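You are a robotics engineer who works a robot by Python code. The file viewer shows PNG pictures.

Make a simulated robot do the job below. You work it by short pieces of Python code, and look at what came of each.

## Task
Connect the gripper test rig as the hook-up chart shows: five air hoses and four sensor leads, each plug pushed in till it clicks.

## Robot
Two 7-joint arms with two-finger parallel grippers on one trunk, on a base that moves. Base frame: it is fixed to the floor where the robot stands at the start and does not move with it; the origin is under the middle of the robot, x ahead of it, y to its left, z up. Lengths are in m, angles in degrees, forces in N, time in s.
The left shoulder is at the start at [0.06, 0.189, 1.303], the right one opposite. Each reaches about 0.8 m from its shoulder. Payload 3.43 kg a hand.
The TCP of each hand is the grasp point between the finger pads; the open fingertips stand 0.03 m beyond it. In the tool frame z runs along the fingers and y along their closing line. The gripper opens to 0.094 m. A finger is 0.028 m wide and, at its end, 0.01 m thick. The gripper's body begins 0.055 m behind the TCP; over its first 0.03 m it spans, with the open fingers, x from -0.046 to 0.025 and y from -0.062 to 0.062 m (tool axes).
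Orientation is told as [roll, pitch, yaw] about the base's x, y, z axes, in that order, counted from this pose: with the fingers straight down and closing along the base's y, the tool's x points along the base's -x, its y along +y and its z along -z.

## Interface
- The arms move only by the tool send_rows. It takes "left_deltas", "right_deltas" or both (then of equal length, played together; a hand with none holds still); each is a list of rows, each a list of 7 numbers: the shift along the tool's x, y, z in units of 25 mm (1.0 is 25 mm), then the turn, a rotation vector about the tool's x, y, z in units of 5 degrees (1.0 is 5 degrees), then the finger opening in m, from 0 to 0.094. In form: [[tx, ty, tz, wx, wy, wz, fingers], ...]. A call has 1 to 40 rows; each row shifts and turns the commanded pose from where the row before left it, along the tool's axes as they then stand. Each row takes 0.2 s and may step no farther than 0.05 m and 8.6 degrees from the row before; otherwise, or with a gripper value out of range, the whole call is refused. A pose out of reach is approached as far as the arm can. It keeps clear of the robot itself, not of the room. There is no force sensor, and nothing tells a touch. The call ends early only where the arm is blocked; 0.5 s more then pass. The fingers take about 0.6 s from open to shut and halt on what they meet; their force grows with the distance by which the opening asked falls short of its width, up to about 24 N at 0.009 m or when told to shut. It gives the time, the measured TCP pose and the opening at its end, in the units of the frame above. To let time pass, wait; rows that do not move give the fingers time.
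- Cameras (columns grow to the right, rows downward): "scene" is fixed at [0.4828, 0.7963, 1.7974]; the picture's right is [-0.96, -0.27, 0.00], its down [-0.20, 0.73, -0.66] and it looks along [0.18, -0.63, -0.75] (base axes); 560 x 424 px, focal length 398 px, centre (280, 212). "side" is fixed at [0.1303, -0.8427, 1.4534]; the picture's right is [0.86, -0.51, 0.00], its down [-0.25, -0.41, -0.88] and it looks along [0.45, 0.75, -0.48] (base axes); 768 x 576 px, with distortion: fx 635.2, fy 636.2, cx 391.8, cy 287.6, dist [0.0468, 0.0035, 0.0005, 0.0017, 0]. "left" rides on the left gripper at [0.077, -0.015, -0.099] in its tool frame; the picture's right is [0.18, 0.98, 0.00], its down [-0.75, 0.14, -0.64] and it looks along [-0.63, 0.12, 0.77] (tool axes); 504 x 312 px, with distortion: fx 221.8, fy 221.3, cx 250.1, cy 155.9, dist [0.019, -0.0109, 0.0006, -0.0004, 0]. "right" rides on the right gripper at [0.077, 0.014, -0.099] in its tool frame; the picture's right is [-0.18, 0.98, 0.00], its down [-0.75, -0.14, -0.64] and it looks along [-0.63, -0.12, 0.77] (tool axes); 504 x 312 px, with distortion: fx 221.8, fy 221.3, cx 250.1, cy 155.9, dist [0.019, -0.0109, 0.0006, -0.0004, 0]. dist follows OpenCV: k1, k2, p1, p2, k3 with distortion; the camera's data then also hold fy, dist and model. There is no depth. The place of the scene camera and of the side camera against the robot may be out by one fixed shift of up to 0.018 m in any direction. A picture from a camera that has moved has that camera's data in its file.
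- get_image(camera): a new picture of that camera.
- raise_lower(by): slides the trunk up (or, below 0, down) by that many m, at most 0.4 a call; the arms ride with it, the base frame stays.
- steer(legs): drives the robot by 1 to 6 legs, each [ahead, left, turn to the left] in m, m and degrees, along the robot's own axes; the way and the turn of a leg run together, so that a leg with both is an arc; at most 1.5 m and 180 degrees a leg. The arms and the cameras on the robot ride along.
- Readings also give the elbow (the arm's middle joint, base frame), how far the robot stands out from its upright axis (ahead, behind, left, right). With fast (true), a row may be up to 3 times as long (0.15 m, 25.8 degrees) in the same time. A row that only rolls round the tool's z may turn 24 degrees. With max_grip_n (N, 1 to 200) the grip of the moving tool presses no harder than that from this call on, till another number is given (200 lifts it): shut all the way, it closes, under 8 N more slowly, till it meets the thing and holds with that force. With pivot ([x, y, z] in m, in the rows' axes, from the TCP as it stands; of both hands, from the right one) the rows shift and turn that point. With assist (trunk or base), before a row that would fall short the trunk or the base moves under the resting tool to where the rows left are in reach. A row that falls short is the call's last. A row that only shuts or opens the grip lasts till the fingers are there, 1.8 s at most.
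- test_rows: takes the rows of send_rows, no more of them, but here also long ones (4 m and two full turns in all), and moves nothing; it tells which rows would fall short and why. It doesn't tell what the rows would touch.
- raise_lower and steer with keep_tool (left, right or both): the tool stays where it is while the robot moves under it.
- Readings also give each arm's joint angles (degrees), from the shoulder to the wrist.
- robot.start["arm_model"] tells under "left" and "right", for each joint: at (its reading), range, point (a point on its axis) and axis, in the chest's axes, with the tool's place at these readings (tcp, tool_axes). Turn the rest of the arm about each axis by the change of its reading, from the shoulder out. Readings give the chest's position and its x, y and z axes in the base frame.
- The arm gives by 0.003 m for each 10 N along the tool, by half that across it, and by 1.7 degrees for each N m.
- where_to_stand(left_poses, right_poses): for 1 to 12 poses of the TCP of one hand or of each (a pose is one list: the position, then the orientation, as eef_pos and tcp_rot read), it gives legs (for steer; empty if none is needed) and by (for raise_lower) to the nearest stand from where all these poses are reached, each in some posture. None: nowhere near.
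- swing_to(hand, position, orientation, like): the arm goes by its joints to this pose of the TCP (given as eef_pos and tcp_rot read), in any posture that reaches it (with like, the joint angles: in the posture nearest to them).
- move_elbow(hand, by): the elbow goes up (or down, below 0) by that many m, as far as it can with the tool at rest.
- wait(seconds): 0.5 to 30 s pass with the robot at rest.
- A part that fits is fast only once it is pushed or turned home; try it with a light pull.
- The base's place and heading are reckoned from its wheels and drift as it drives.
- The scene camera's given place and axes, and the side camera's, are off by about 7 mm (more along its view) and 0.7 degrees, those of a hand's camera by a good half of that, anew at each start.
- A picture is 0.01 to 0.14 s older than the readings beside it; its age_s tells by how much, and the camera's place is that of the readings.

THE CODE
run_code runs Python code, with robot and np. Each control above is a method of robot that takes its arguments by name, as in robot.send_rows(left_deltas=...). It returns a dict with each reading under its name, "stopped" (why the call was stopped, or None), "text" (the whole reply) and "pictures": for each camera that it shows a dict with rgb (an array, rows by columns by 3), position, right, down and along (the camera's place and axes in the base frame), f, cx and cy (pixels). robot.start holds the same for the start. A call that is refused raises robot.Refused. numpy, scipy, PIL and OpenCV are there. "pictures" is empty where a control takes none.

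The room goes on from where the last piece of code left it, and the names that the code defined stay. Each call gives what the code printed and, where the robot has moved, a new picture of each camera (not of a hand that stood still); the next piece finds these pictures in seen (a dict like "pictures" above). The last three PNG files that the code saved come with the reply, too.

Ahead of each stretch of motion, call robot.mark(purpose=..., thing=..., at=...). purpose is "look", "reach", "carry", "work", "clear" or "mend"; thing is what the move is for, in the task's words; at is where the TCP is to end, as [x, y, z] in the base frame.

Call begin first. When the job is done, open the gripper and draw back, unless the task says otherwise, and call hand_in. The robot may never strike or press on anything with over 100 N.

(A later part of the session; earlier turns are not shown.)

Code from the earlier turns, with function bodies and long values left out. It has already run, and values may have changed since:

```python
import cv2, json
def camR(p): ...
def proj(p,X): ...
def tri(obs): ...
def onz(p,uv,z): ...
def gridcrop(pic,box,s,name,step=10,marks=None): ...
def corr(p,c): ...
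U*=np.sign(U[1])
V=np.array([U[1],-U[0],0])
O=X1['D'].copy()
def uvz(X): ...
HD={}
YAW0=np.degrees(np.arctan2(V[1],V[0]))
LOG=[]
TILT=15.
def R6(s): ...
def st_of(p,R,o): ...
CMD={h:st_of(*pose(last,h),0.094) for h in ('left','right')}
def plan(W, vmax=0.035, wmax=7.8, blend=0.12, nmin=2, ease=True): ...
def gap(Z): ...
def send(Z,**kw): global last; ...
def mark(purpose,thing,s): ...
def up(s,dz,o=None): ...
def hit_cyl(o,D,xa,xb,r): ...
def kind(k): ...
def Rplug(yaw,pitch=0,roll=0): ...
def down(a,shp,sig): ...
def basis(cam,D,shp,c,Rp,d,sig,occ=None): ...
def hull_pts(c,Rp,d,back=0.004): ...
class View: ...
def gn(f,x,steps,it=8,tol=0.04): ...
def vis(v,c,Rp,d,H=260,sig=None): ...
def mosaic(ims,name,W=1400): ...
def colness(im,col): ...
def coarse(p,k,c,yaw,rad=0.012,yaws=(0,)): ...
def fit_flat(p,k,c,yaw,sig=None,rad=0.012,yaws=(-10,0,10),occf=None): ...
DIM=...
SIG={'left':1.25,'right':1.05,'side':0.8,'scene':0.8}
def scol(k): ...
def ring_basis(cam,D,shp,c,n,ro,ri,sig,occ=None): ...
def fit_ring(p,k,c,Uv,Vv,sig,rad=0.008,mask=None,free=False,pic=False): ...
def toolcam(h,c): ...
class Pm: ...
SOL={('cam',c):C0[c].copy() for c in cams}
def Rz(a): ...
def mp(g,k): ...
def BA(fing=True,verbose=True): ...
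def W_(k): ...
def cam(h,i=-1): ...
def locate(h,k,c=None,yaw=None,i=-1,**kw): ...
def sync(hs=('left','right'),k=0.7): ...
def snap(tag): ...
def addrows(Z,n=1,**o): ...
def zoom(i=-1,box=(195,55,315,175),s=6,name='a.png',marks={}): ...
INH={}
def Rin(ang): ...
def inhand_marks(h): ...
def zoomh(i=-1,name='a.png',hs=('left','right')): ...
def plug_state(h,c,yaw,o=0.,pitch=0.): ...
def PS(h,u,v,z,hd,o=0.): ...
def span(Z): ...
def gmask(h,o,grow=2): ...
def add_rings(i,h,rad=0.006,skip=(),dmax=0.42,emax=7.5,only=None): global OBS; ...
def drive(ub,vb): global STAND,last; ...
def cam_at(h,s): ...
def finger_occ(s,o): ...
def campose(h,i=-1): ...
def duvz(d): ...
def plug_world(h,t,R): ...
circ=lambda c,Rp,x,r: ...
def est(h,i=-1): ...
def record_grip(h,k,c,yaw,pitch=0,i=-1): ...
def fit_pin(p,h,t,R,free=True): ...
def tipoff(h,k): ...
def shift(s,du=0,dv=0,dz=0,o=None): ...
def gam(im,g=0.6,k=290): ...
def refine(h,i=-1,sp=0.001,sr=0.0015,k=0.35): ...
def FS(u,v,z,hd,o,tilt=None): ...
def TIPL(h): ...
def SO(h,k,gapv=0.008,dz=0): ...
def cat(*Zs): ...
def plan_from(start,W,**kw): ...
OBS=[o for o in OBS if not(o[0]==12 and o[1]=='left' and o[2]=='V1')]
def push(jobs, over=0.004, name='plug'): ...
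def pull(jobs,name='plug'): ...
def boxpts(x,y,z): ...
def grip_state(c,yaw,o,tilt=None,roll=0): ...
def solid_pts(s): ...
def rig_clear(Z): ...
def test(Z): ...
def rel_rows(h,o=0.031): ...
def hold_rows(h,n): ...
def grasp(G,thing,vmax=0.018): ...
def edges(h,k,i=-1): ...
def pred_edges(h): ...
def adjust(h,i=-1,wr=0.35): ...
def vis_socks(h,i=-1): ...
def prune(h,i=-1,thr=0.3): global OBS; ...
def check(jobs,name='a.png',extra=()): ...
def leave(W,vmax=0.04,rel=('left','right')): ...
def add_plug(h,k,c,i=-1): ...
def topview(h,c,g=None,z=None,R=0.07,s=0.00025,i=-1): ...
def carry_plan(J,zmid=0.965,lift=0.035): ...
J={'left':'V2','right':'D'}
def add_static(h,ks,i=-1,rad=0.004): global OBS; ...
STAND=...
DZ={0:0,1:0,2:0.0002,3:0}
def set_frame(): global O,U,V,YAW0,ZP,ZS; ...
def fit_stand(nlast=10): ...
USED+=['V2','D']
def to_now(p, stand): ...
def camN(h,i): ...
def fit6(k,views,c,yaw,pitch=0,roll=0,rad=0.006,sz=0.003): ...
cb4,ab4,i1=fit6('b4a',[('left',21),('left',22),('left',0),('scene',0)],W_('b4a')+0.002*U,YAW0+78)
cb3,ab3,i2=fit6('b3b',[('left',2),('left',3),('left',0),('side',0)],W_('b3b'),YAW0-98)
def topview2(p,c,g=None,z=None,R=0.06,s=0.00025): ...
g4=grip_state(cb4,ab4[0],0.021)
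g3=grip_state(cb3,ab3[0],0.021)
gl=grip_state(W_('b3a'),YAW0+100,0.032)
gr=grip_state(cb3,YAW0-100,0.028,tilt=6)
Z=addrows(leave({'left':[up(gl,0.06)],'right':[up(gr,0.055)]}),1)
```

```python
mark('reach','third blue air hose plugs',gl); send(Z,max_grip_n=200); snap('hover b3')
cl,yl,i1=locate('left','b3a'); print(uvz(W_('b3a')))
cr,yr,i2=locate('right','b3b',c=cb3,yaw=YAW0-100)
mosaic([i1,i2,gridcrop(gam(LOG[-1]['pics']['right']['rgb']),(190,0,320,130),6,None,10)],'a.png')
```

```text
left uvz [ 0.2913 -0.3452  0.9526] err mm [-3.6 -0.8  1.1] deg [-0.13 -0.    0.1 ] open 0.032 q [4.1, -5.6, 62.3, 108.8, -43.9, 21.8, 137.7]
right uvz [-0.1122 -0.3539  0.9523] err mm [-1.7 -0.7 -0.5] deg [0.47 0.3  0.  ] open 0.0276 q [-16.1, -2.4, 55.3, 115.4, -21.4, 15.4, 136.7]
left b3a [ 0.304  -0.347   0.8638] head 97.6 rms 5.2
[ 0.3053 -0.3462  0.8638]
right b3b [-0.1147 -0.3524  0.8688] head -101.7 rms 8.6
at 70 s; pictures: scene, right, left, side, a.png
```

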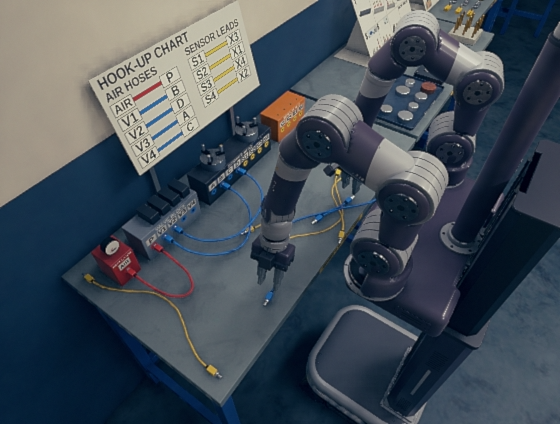

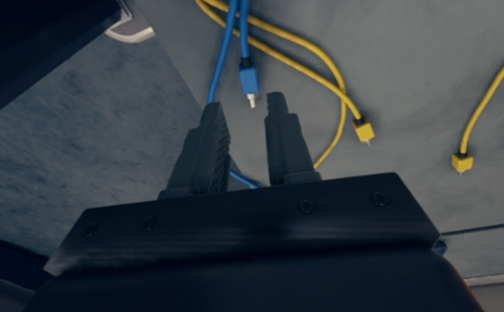

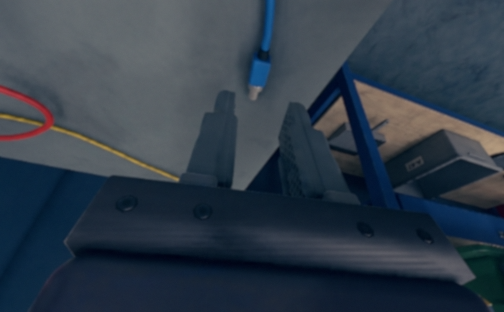

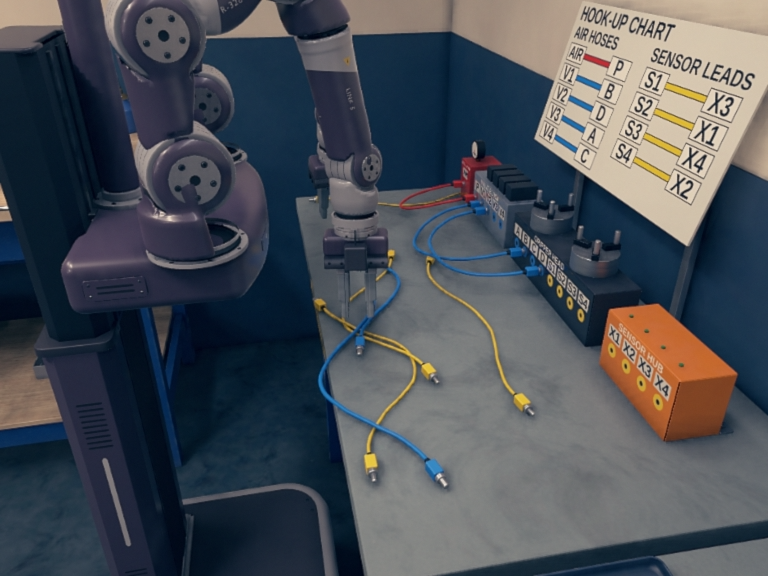

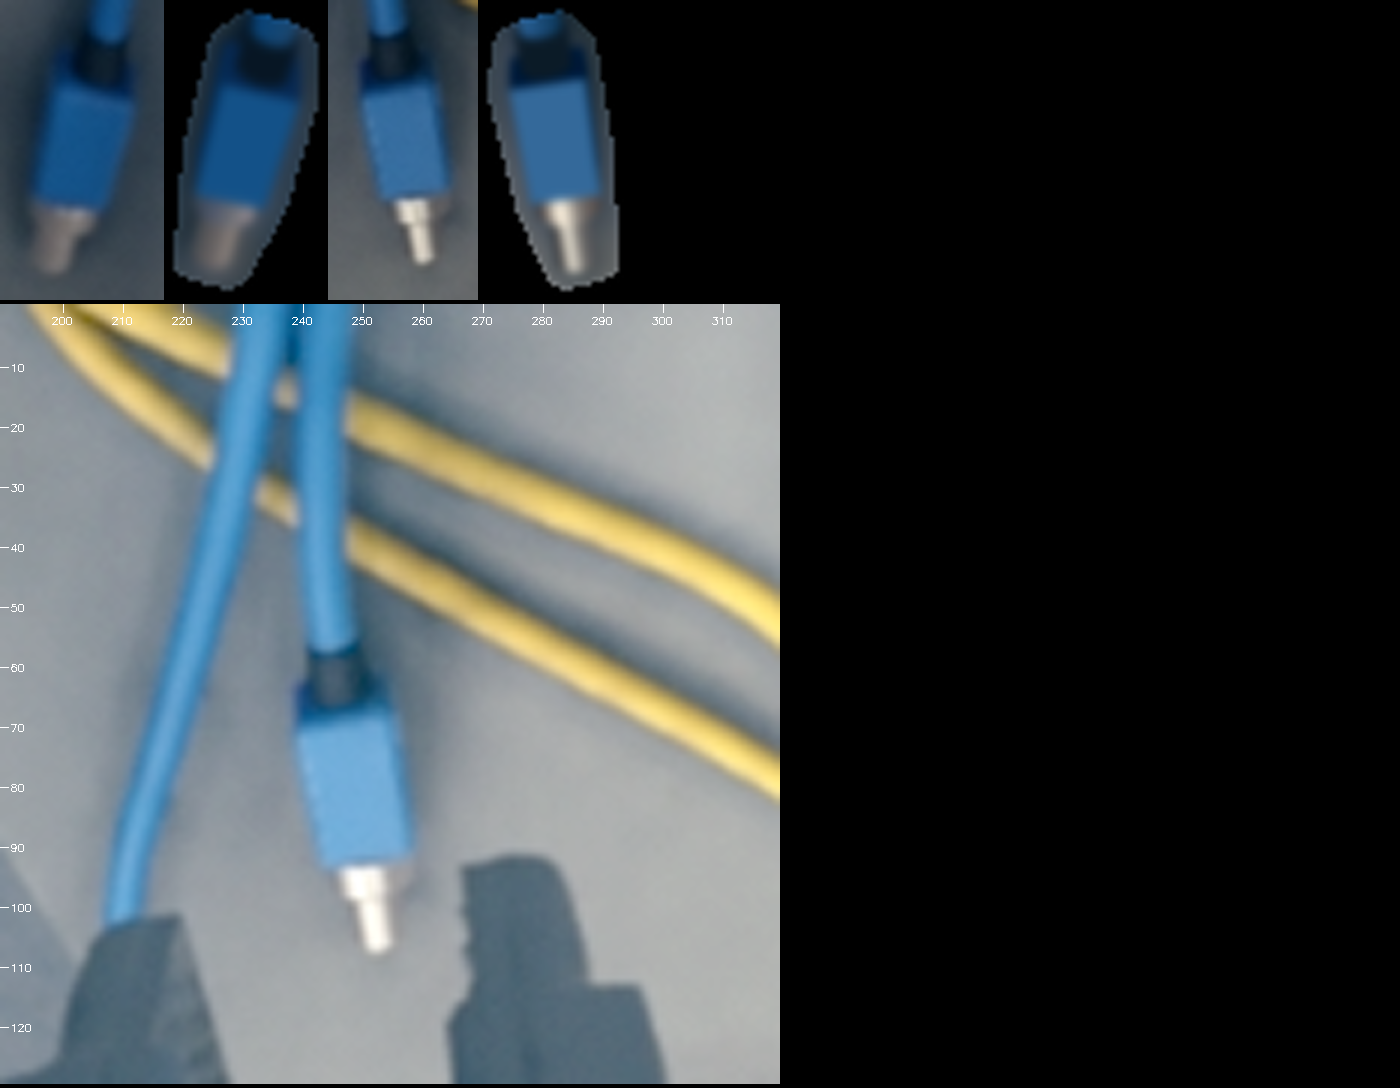

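```python
ims=add_static('right',['y2b','y1b'])
add_plug('left','b3a',cl)
def fit6b(k,views,c,ang,fixroll=False,rad=0.003):
    d=DIM[kind(k)]; Vs=[];cs=[]
    for h,i in views:
        p=camN(h,i); c2=c.copy()
        if rad: c2,_=coarse(p,k,c,ang[0],rad)
        for _ in range(2):
            v=View(p,c2,Rplug(*ang),d,2,SIG[h]); w=c2-p['position']; w/=np.linalg.norm(w); a=np.cross(w,[0,0,1]); a/=np.linalg.norm(a); b=np.cross(w,a)
            x,r,H=gn(lambda x:v.res(c2+x[0]*a+x[1]*b,Rplug(*ang),d),[0,0],[.0003,.0003],6); c2=c2+x[0]*a+x[1]*b
        Vs.append((View(p,c2,Rplug(*ang),d,2,SIG[h]),c2,a,b))
    A=lambda x:Rplug(x[0],x[1],ang[2] if fixroll else x[2]); C=lambda n,x:Vs[n][1]+x[3+2*n]*Vs[n][2]+x[4+2*n]*Vs[n][3]
    f=lambda x:np.concatenate([Vs[n][0].res(C(n,x),A(x),d) for n in range(len(Vs))]+[[x[2]*2]])
    x,r,H=gn(f,list(ang)+[0,0]*len(Vs),[1.2,1.2,2]+[.0003,.0003]*len(Vs),10)
    X,e=tri([(Vs[n][0].p,proj(Vs[n][0].p,C(n,x))[0]) for n in range(len(Vs))]) if len(Vs)>1 else (C(0,x),0)
    print(k,views,'head %.1f pitch %.1f roll %.1f'%(x[0]-YAW0,x[1],x[2]),'centre',uvz(X),'above flat %.1f'%((X[2]-ZP)*1000),np.round(e,4),'rms %.1f'%np.sqrt((r**2).mean()))
    return X,x[:3],[vis(Vs[n][0],C(n,x),A(x),d,200) for n in range(len(Vs))]
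c0=cr-[0,0,0.002]
X,a,i1=fit6b('b3b',[('right',-1),('left',2)],c0,[yr,-6,0],True)
X2,a2,i2=fit6b('b3b',[('right',-1),('left',2),('left',3),('side',0)],X,a,True,0)
X3,a3,i3=fit6b('b3b',[('right',-1)],X,a,True,0)
X4,a4,i4=fit6b('b3a',[('left',-1)],cl,[yl,0,0],True,0)
mosaic(i1+i2+i3+i4,'a.png')
```

```text
26 right y2b [-0.9 -0.1  0. ] -76 5.8
26 right y1b [0.5 0.2 0. ] -79 8.0
b3b [('right', -1), ('left', 2)] head -101.3 pitch -5.4 roll 0.0 centre [-0.1161 -0.3529  0.8645] above flat 0.2 [0.0004 0.0004] rms 7.2
b3b [('right', -1), ('left', 2), ('left', 3), ('side', 0)] head -101.3 pitch -5.4 roll 0.0 centre [-0.1162 -0.3529  0.8647] above flat 0.5 [0.0004 0.0005 0.0002 0.0004] rms 7.9
b3b [('right', -1)] head -101.8 pitch -4.2 roll 0.0 centre [-0.1164 -0.3532  0.8646] above flat 0.4 0 rms 7.2
b3a [('left', -1)] head 98.5 pitch 5.1 roll 0.0 centre [ 0.3044 -0.3472  0.8641] above flat -0.2 0 rms 4.2
at 70 s; pictures: a.png
```

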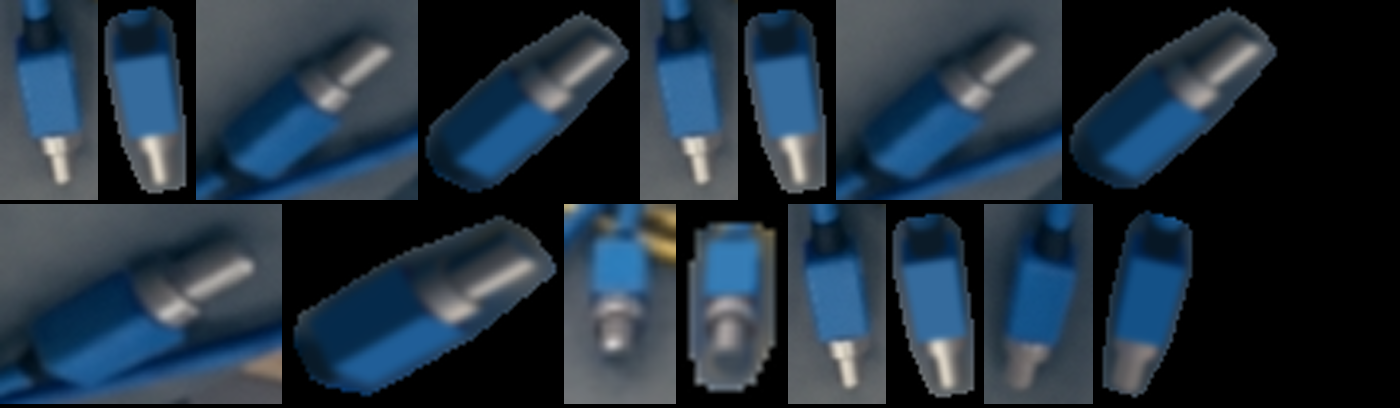

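```python
for k,i in(('b2a',21),('b1a',15)):
    p=camN('left',i); c_,y_,e_,v_=fit_flat(p,k,W_(k),YAW0+HD[k],SIG['left'],rad=0.006); fit6b(k,[('left',i)],c_,[y_,0,0],True,0)
cl,yl,_=locate('left','b3a',c=np.r_[cl[:2],ZP]); pr_=-5.4
cr=onz(cam('right'),proj(camN('right',-1),X3)[0],ZP+0.0009); yr=YAW0-101.4; print(uvz(cr))
gl=grip_state(cl,yl,0.028); gr=up(grip_state(cr,yr,0.0215,tilt=TILT+pr_),-0.0005)
mosaic([topview('right',cr,gr,ZP+0.002)],'b.png',600)
grasp({'left':gl,'right':gr},'third blue air hose plugs')
record_grip('left','b3a',cl,yl); record_grip('right','b3b',cr,yr,pr_); adjust('left'); adjust('right'); zoomh()
```

```text
b2a [('left', 21)] head 113.6 pitch 3.8 roll 0.0 centre [ 0.0752 -0.2185  0.8648] above flat 0.5 0 rms 6.1
b1a [('left', 15)] head 105.4 pitch 2.2 roll 0.0 centre [ 0.3467 -0.153   0.8642] above flat -0.1 0 rms 4.9
left b3a [ 0.3036 -0.3469  0.8643] head 98.2 rms 5.1
[-0.1162 -0.3531  0.8652]
gap 0.131 {'left': (0.2919, 0.0013), 'right': (0.298, 0.0033)}
left uvz [ 0.294  -0.3457  0.8933] err mm [ 0.8 -0.4  1.3] deg [-0.06  0.2   0.  ] open 0.0129 q [4.2, -2.9, 79.0, 94.0, -55.1, 18.6, 147.6]
right uvz [-0.1101 -0.3528  0.8964] err mm [-1.6 -1.3  3.2] deg [ 0.07  0.1  -0.1 ] open 0.0129 q [-19.3, 2.0, 70.2, 100.0, -33.0, 15.3, 153.1]
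left b3a plug in tool mm [-0.8 -1.5 29.2] axis angle 15.26 yaw off 0.1
right b3b plug in tool mm [-0.7  2.3 32.3] axis angle 15.08 yaw off 0.1
left edges [102.99, 114.48, 139.41] rear/front shift -1.66 -0.87 adjust mm 1.18 [-2.3  0.  28.4]
right edges [99.67, 113.66, 136.85] rear/front shift -2.26 -2.15 adjust mm 0.79 [-1.7  0.  31.7]
at 72 s; pictures: scene, right, left, side, b.png, a.png
```

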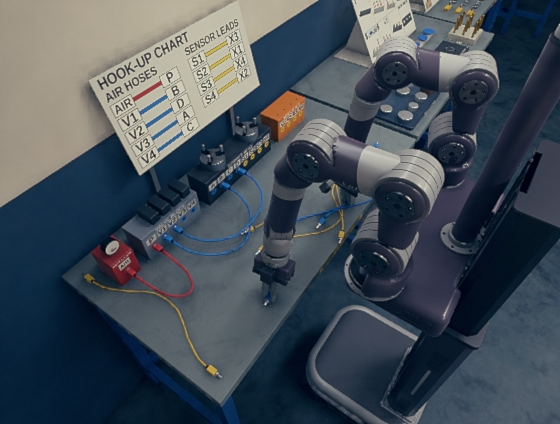

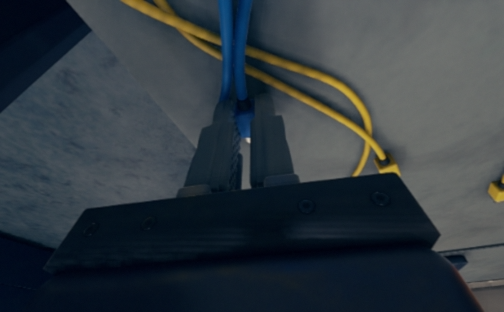

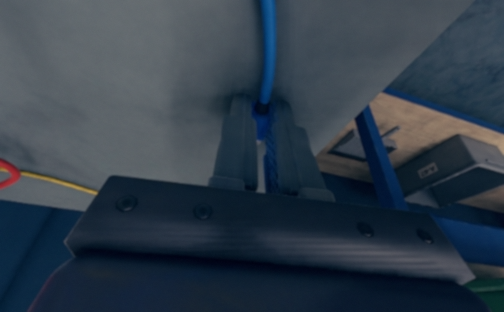

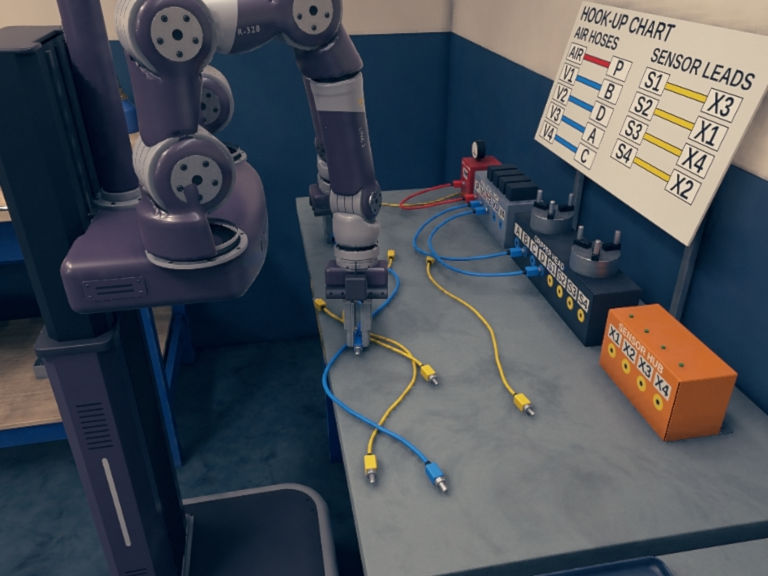

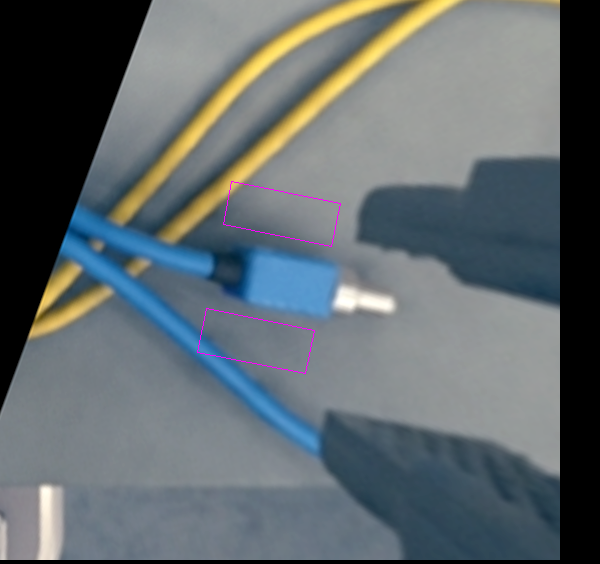

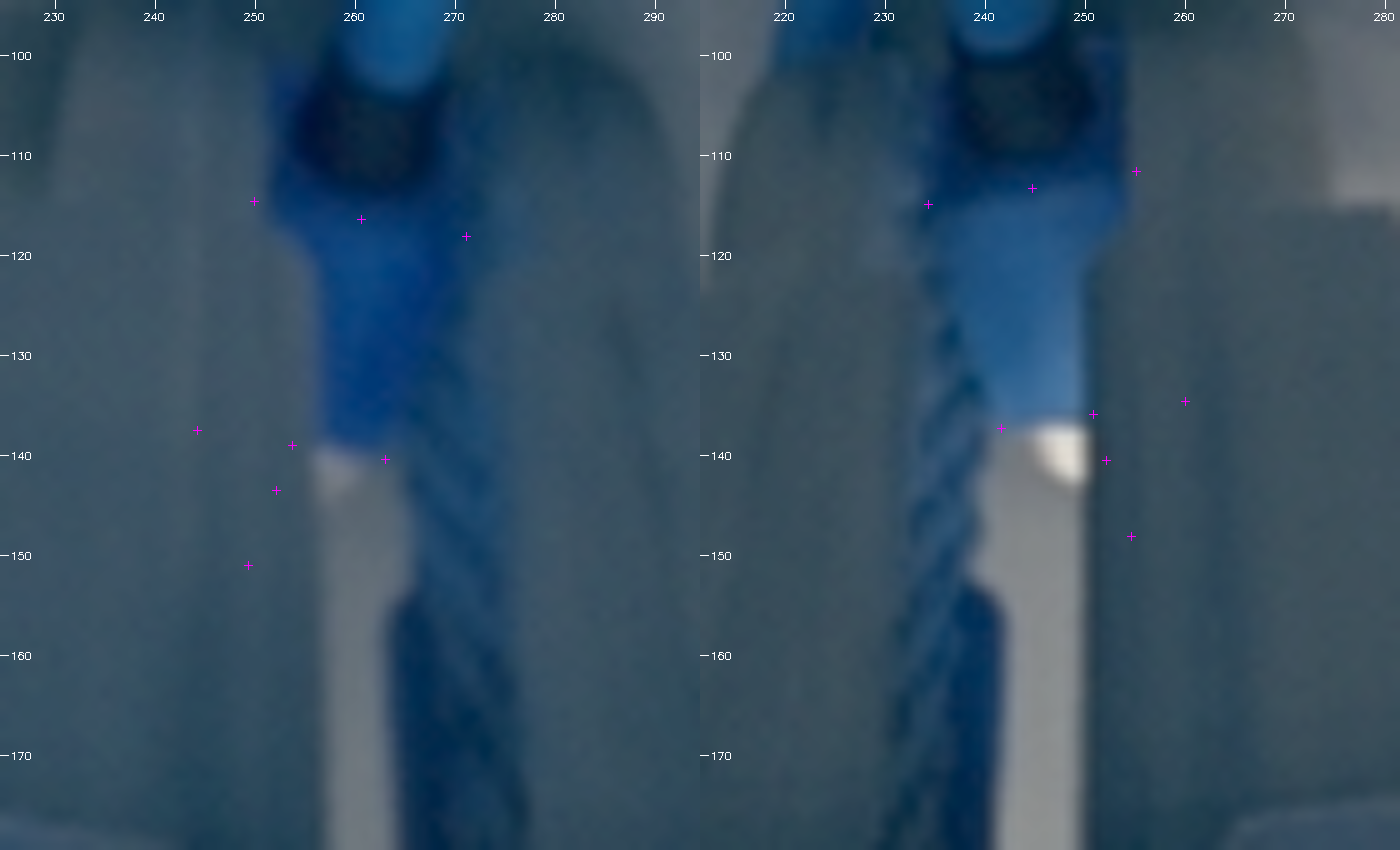

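```python
J={'left':'V3','right':'A'}
def pin_visible(sl,sr):
    S={'left':sl,'right':sr}
    for h,oh in(('left','right'),('right','left')):
        p=cam_at(h,S[h]); c,Rp=plug_world(oh,S[oh][:3],R6(S[oh])); tp=np.array([c+Rp[:,0]*a for a in(.029,.025,.021,.017)]); uv=proj(p,tp); M=gmask(h,0.013)
        oc=finger_occ(S[oh],0.013)(p['position'],(tp-p['position']).astype(np.float32)); print(h,'sees',uv[[0,3]].round(0).tolist(),[bool(M[int(b),min(max(int(a),0),503)]) for a,b in uv],(oc>1).tolist())
el=PS('left',0.255+0.02,-0.052,0.935,-7); er=PS('right',0.12-0.02,-0.052,0.935,7); pin_visible(el,er)
sl=CMD['left']; sr=CMD['right']
Wp={'left':[shift(sl,0,0,0.045),PS('left',0.30,-0.22,0.985,48),PS('left',0.28,-0.08,0.955,0),el],'right':[shift(sr,0,0,0.045),PS('right',-0.02,-0.22,0.985,-50),PS('right',0.085,-0.08,0.955,0),er]}
Z=addrows(plan(Wp),1); test(Z); print(span(Z))
```

```text
left sees [[24.0, 131.0], [9.0, 120.0]] [True, True, True, True] [True, True, True, False]
right sees [[475.0, 130.0], [490.0, 119.0]] [True, True, True, True] [True, True, True, False]
rows 18 gap 0.047 rig/table {'left': (0.0382, 0.0168), 'right': (0.0384, 0.0187)} every row is in reach
[0.419 0.416 0.402 0.388 0.375 0.363 0.352 0.341 0.329 0.316 0.303 0.291 0.279 0.268 0.256 0.246 0.242 0.242]
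at 72 s; pictures: scene, side
```

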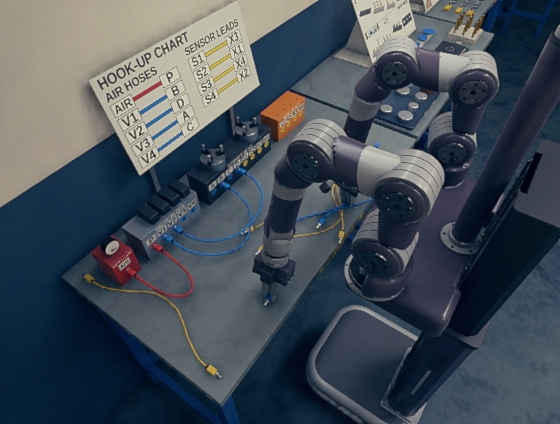

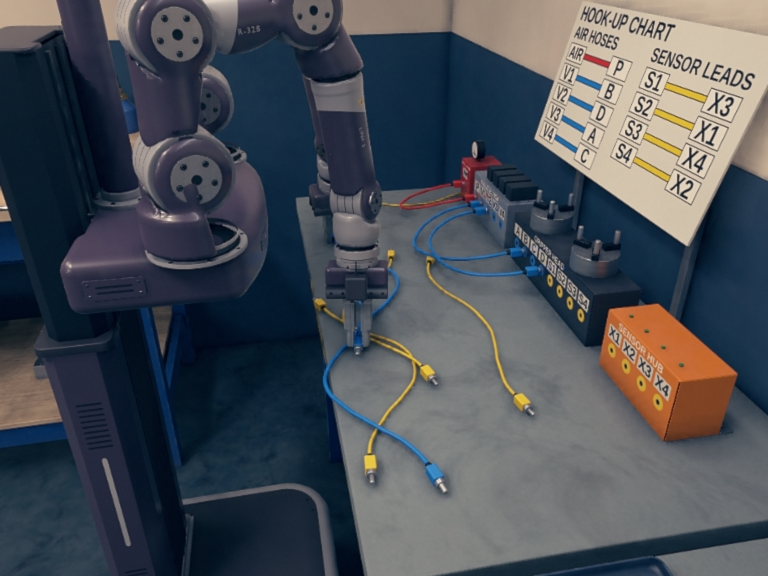

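```python
mark('carry','blue air hose to V3 and A',SO('left','V3')); send(Z); snap('before V3 A')
for h in J: add_rings(-1,h,skip=USED,emax=10.5,only=vis_socks(h)); prune(h); print(h,'slip',np.round(np.array(edges(h,INH[h]['k']))-INH[h]['e'],2))
def cross_view(name='a.png',i=-1,n=4):
    ims=[]; out={}
    for h,oh in(('left','right'),('right','left')):
        p=refine(h,i)[0]; _,t,R=refine(oh,i); c,Rp=plug_world(oh,t,R); d=DIM[kind(INH[oh]['k'])]; L=TIPL(oh)
        if i==-1: p=dict(p); p['rgb']=np.mean([robot.get_image(camera=h)['pictures'][h]['rgb'] for _ in range(n)],0).astype(np.uint8)
        x,e,im=fit_pin(p,oh,t,R,False); print(oh,'pin seen from',h,'along/up mm',(x*1000).round(2),'rms %.1f'%e); out[oh]=x
        m=proj(p,np.vstack([circ(c,Rp,L,d['rp']),circ(c,Rp,L-0.009,d['rp'])])); u0=int(np.clip(m[:,0].mean()-25,0,454)); v0=int(m[:,1].mean()-25)
        ims+=[gridcrop(gam(p['rgb'],0.7,330),(u0,v0,u0+50,v0+50),13,None,10,m)]; out[oh,'im']=im
    mosaic(ims+[out['right','im'],out['left','im']],name); return out
a=np.linspace(0,2*np.pi,12,endpoint=False)
def circ(c,Rp,x,r):
    a=np.linspace(0,2*np.pi,12,endpoint=False); return c+Rp[:,0]*x+r*(np.outer(np.cos(a),Rp[:,1])+np.outer(np.sin(a),Rp[:,2]))
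xv=cross_view()
```

```text
left uvz [ 0.2777 -0.0614  0.9617] err mm [ 1.5  0.3 -0.1] deg [0.17 0.54 0.1 ] open 0.0129 q [7.5, 45.3, 13.1, 84.4, 10.0, 22.1, -23.3]
right uvz [ 0.0997 -0.0634  0.9676] err mm [ 0.9 -1.6  2.4] deg [ 0.17  0.12 -0.3 ] open 0.0129 q [-28.6, 51.2, 19.1, 58.7, -9.5, 37.2, 28.4]
28 left V4(-0.4,-0.1|4.2) A(-0.6,0.2|4.4)
left slip [-0.65  0.08 -0.15]
28 right V3(-1.3,2.1|3.7) V4(-1.2,2.1|4.1) S1(-0.4,2.2|7.2) S2(-0.2,2.3|8.1) S3(-0.1,2.2|8.0)
  resid px [0.03 0.04 0.05 0.06 0.03]
right slip [-0.56 -7.63 -0.27]
right pin seen from left along/up mm [1.19 1.99] rms 16.1
left pin seen from right along/up mm [1. 0.] rms 10.3
at 76 s; pictures: scene, right, left, side, a.png
```

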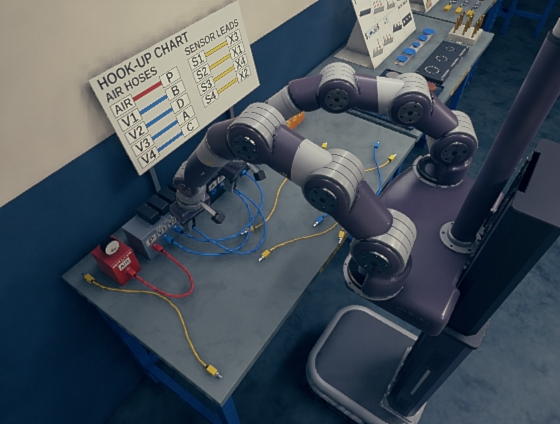

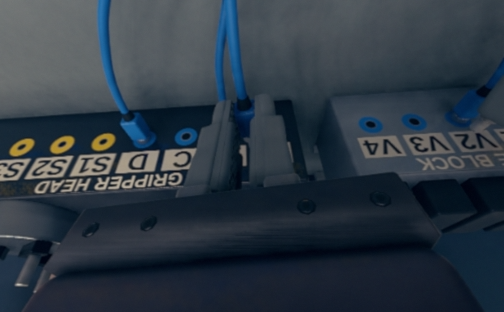

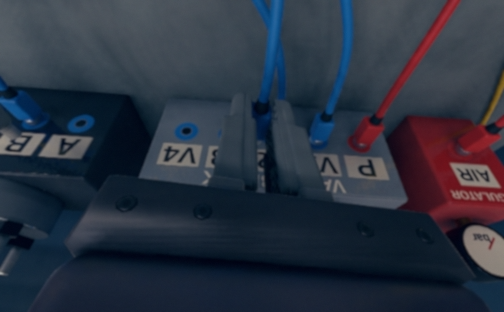

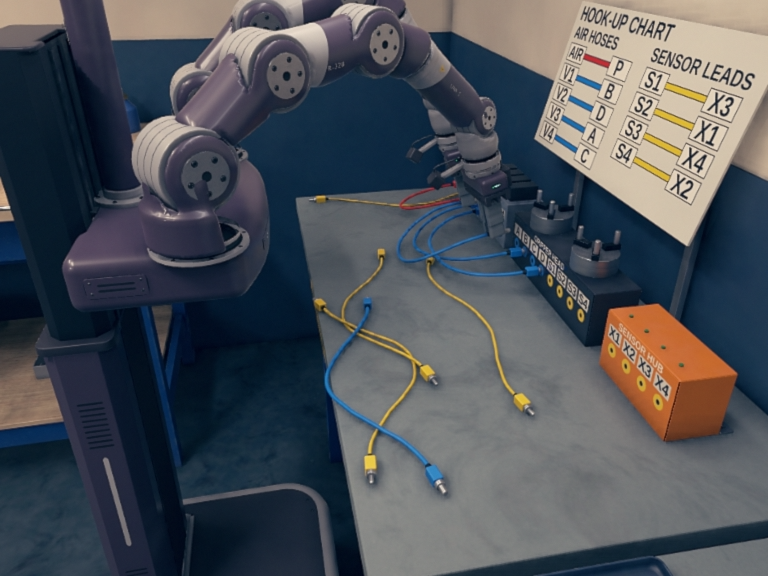

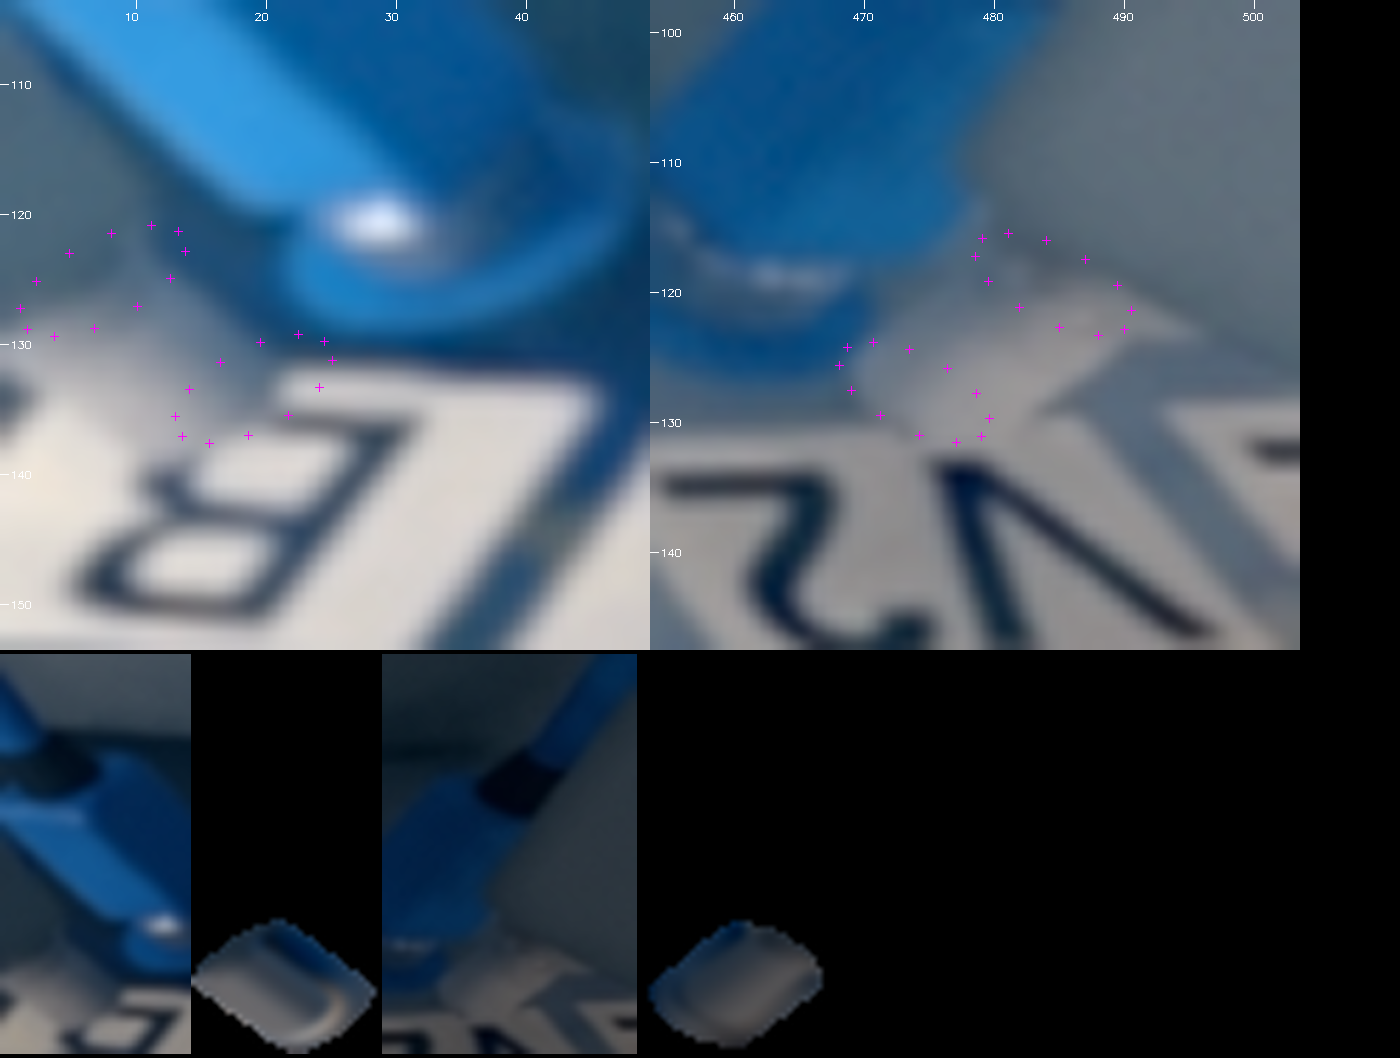

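```python
AVG={h:np.mean([robot.get_image(camera=h)['pictures'][h]['rgb'].astype(float) for _ in range(6)],0) for h in('left','right')}
def outline(h,oh,off,r=None,s=12,i=-1,img=None,half=22):
    p=refine(h,i)[0]; _,t,R=refine(oh,i); c,Rp=plug_world(oh,t,R); c=c+Rp[:,0]*off[0]/1000+Rp[:,2]*off[1]/1000; d=DIM[kind(INH[oh]['k'])]; L=TIPL(oh); r=r or d['rp']
    m=proj(p,np.vstack([circ(c,Rp,L,r-0.0006),circ(c,Rp,L-0.0008,r),circ(c,Rp,L-d['lp'],r)])); m0=proj(p,c+Rp[:,0]*(L-0.005))[0]; u0=int(np.clip(m0[0]-half,0,504-2*half)); v0=int(m0[1]-half)
    im=gridcrop(gam(LOG[i]['pics'][h]['rgb'] if img is None else img,0.8,380),(u0,v0,u0+2*half,v0+2*half),s,None,10)
    cv2.polylines(im,[cv2.convexHull(np.round((m-[u0,v0]+.5)*s).astype(np.int32))],True,(255,0,255),1); return im
mosaic([outline('left','right',o,img=AVG['left'],s=10) for o in((-1.9,1.8),(-1,2),(0,2))]+[outline('right','left',o,img=AVG['right'],s=10) for o in((0,0),(0,0.7),(0.7,0.7))],'a.png')
for h in J: print(h,'refine-campose',duvz(refine(h,sp=0.002)[1]-campose(h)[0]),'campose-cmd',duvz(campose(h)[0]-CMD[h][:3]))
```

```text
left refine-campose [ 0.1  0.7 -0.4] campose-cmd [ 1.9 -0.7 -1.2]
right refine-campose [ 0.8 -0.5 -1.7] campose-cmd [ 1.1 -0.3  3.4]
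at 76 s; pictures: a.png
```

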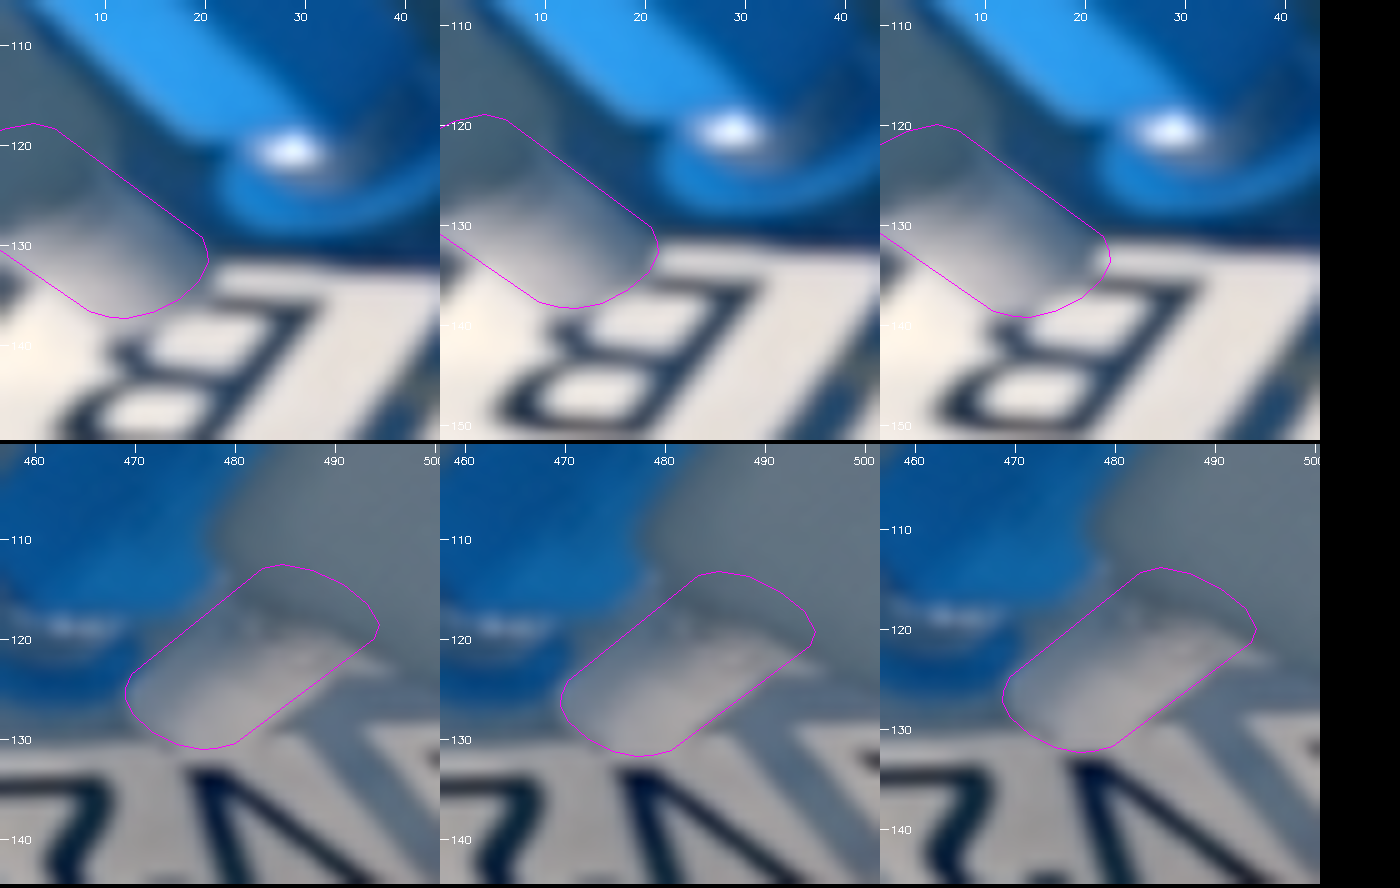

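```python
def nudge(h,a,b): INH[h]['g']=INH[h]['g']+Rin(INH[h]['ang'])@[a/1000,0,b/1000]; INH[h]['e']=edges(h,INH[h]['k'])
nudge('right',-1.1,2.0); nudge('left',0.4,0.8)
def sync_ref(hs,k=0.8):
    for h in hs:
        _,t,R=refine(h); CMD[h]=CMD[h]+k*(st_of(t,R,CMD[h][6])-CMD[h])
sync_ref(J)
Wp={h:[SO(h,J[h],0.016,0.018),SO(h,J[h])] for h in J}; Z=addrows(plan(Wp,vmax=0.02),1); print('gap',gap(Z),rig_clear(Z))
send(Z); snap('standoff V3 A'); oo=check(J)
```

```text
gap 0.011238689192712138 {'left': (0.0254, 0.0382), 'right': (0.0242, 0.0404)}
left uvz [ 0.2539 -0.0463  0.9306] err mm [-1.   0.6  1.7] deg [ 0.07 -0.26 -0.2 ] open 0.0129 q [3.7, 51.6, 12.4, 79.6, 3.2, 21.4, -6.6]
right uvz [ 0.1182 -0.0444  0.9308] err mm [-1.7  1.2 -0.3] deg [0.27 0.02 0.2 ] open 0.0129 q [-29.9, 63.0, 15.0, 48.1, -11.3, 41.2, 37.5]
29 left V4(0.2,0.4|4.8)
left tip-V3 [ 0.2 -8.5  0.6] axis [ 0.11 -0.29] vs cmd [ 0.3 -0.4  0.8]
  slip px [0.   0.03]
29 right V4(-0.6,-1.6|5.9) C(-2.8,-1.1|7.8) S1(-3.8,-1.1|9.2) S2(-4.2,-1.1|9.2)
  resid px [0.05 0.12 0.05 0.05]
right tip-A [-1.2 -7.1 -1. ] axis [ 0.06 -0.01] vs cmd [-1.3  0.9 -1. ]
  slip px [0.32 0.29]
at 78 s; pictures: scene, right, left, side, a.png
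```

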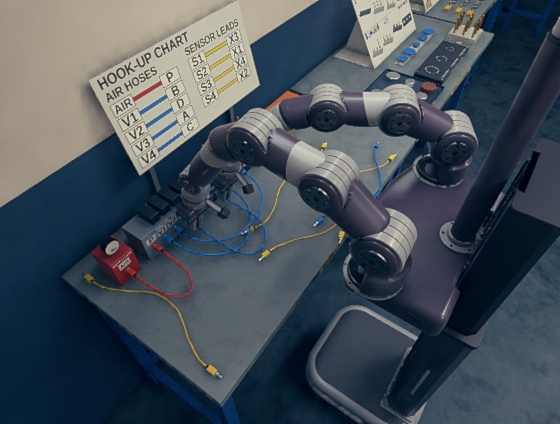

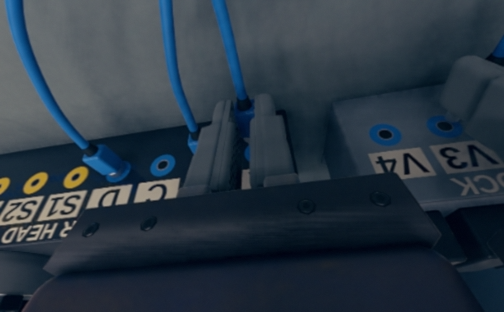

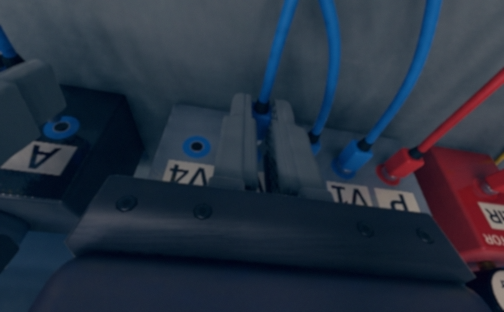

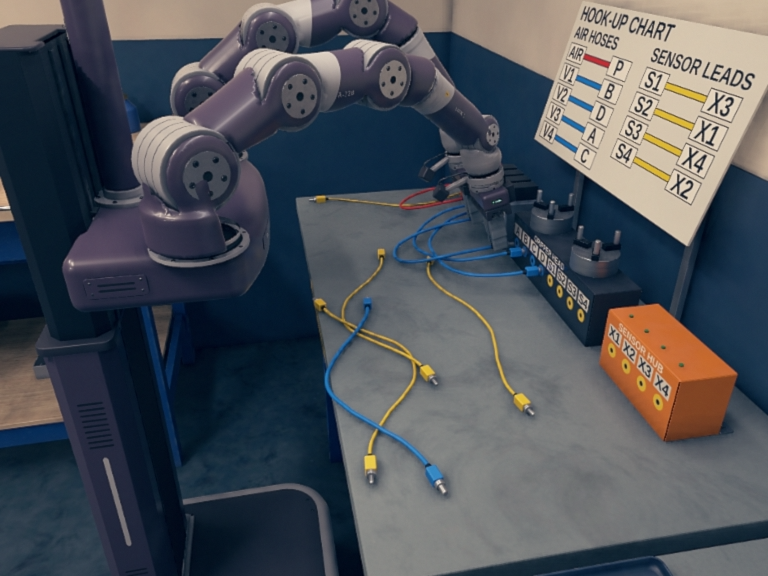

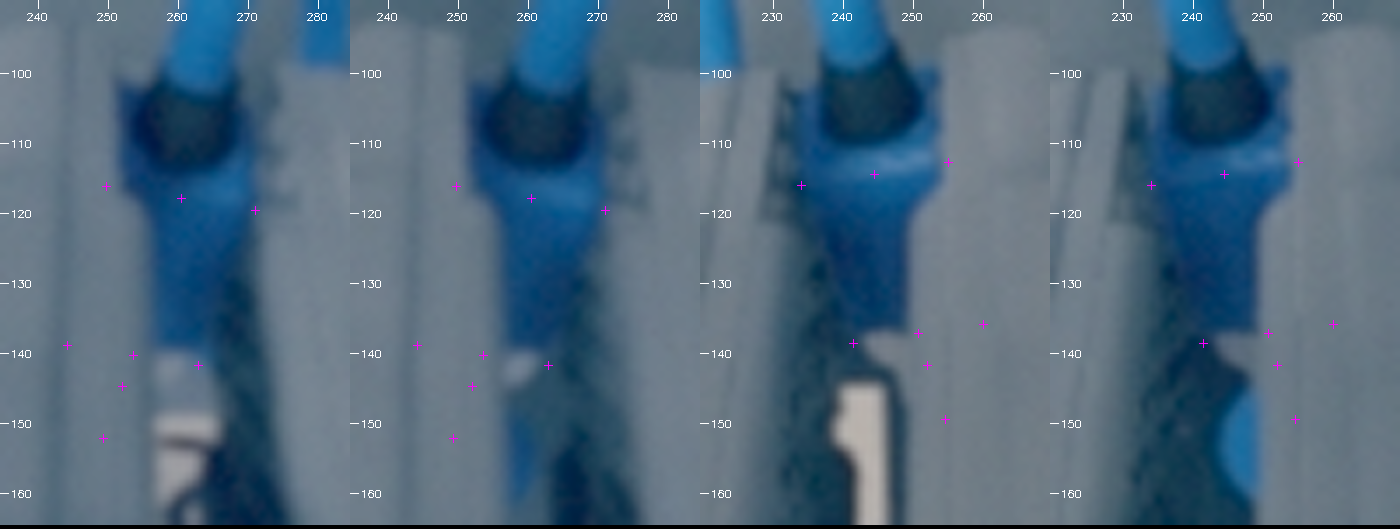

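```python
def add_ring_part(h,k,oh,i=-1):
    # ring partly hidden by the other hand's pin: fit the visible part only
    i=i%len(LOG); p=cam(h,i); _,t,R=refine(oh,i); c,Rp=plug_world(oh,t,R); L=TIPL(oh); M=gmask(h,LOG[i]['r'][h+'_opening']).astype(np.uint8)
    m=proj(refine(h,i)[0],np.vstack([circ(c,Rp,L+0.002,0.0065),circ(c,Rp,0.01,0.008)])); cv2.fillConvexPoly(M,cv2.convexHull(np.round(m).astype(np.int32)),0)
    c2,e,pc,x=fit_ring(p,k,W_(k),U,V,SIG[h],rad=0,mask=M); print(h,k,duvz(c2-W_(k)),round(e,1)); OBS.append((i,h,k,proj(p,c2)[0],0.35,None)); return pc
ims=[add_ring_part('left','A','right'),add_ring_part('right','V3','left')]
prune('right'); oo={h:tipoff(h,J[h]) for h in J}
AVG={h:np.mean([robot.get_image(camera=h)['pictures'][h]['rgb'].astype(float) for _ in range(5)],0) for h in('left','right')}
mosaic([outline('left','right',(0,0),img=AVG['left'],s=14),outline('right','left',(0,0),img=AVG['right'],s=14)]+ims,'a.png')
```

```text
left A [ 0.1 -0.   1.1] 5.3
right V3 [-0.4 -0.  -1.3] 4.8
  resid px [0.15 0.11 0.05 0.06 0.15]
left tip-V3 [ 0.2 -7.8  0. ] axis [ 0.01 -0.29] vs cmd [0.2 0.3 0.2]
right tip-A [-1.3 -7.2 -1. ] axis [ 0.09 -0.01] vs cmd [-1.4  0.8 -1. ]
at 78 s; pictures: a.png
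```

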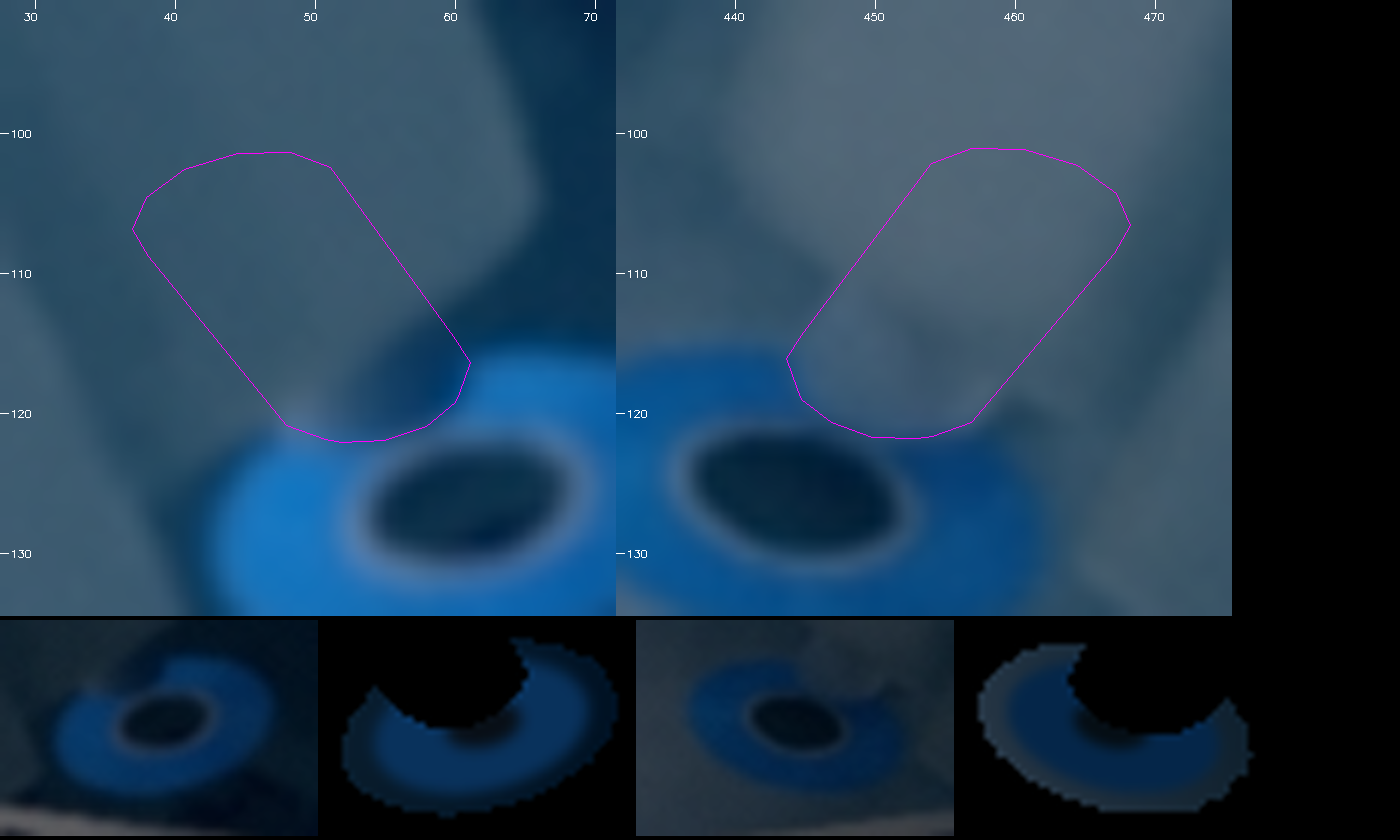

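```python
push({h:(J[h],oo[h]) for h in J},over=0.005,name='blue air hose plugs'); oo=check(J)
```

```text
left uvz [ 0.2543 -0.0277  0.9307] err mm [-0.4 -1.   1.9] deg [ 0.17 -0.46  0.2 ] open 0.0129 q [3.4, 55.3, 10.3, 74.2, 1.7, 25.2, -4.7]
right uvz [ 0.1183 -0.027   0.933 ] err mm [-3.  -0.8  0.9] deg [ 0.27 -0.38  0.  ] open 0.0129 q [-28.9, 69.8, 9.9, 40.8, -9.6, 46.9, 34.6]
30 left V4(-0.2,1.9|4.8)
left tip-V3 [0.3 9.9 0.4] axis [ 0.19 -0.34] vs cmd [ 0.3 -2.1  0.7]
  slip px [0.41 0.16]
30 right V4(-0.5,0.1|5.4) C(-1.9,0.4|7.7) S1(-2.8,0.4|9.0) S2(-3.2,0.3|8.9)
  resid px [0.03 0.09 0.06 0.06]
right tip-A [ 0.1 11.1  0.1] axis [-0.01 -0.42] vs cmd [-1.2 -0.2 -0.6]
  slip px [0.52 0.49]
at 80 s; pictures: scene, right, left, side, a.png
```

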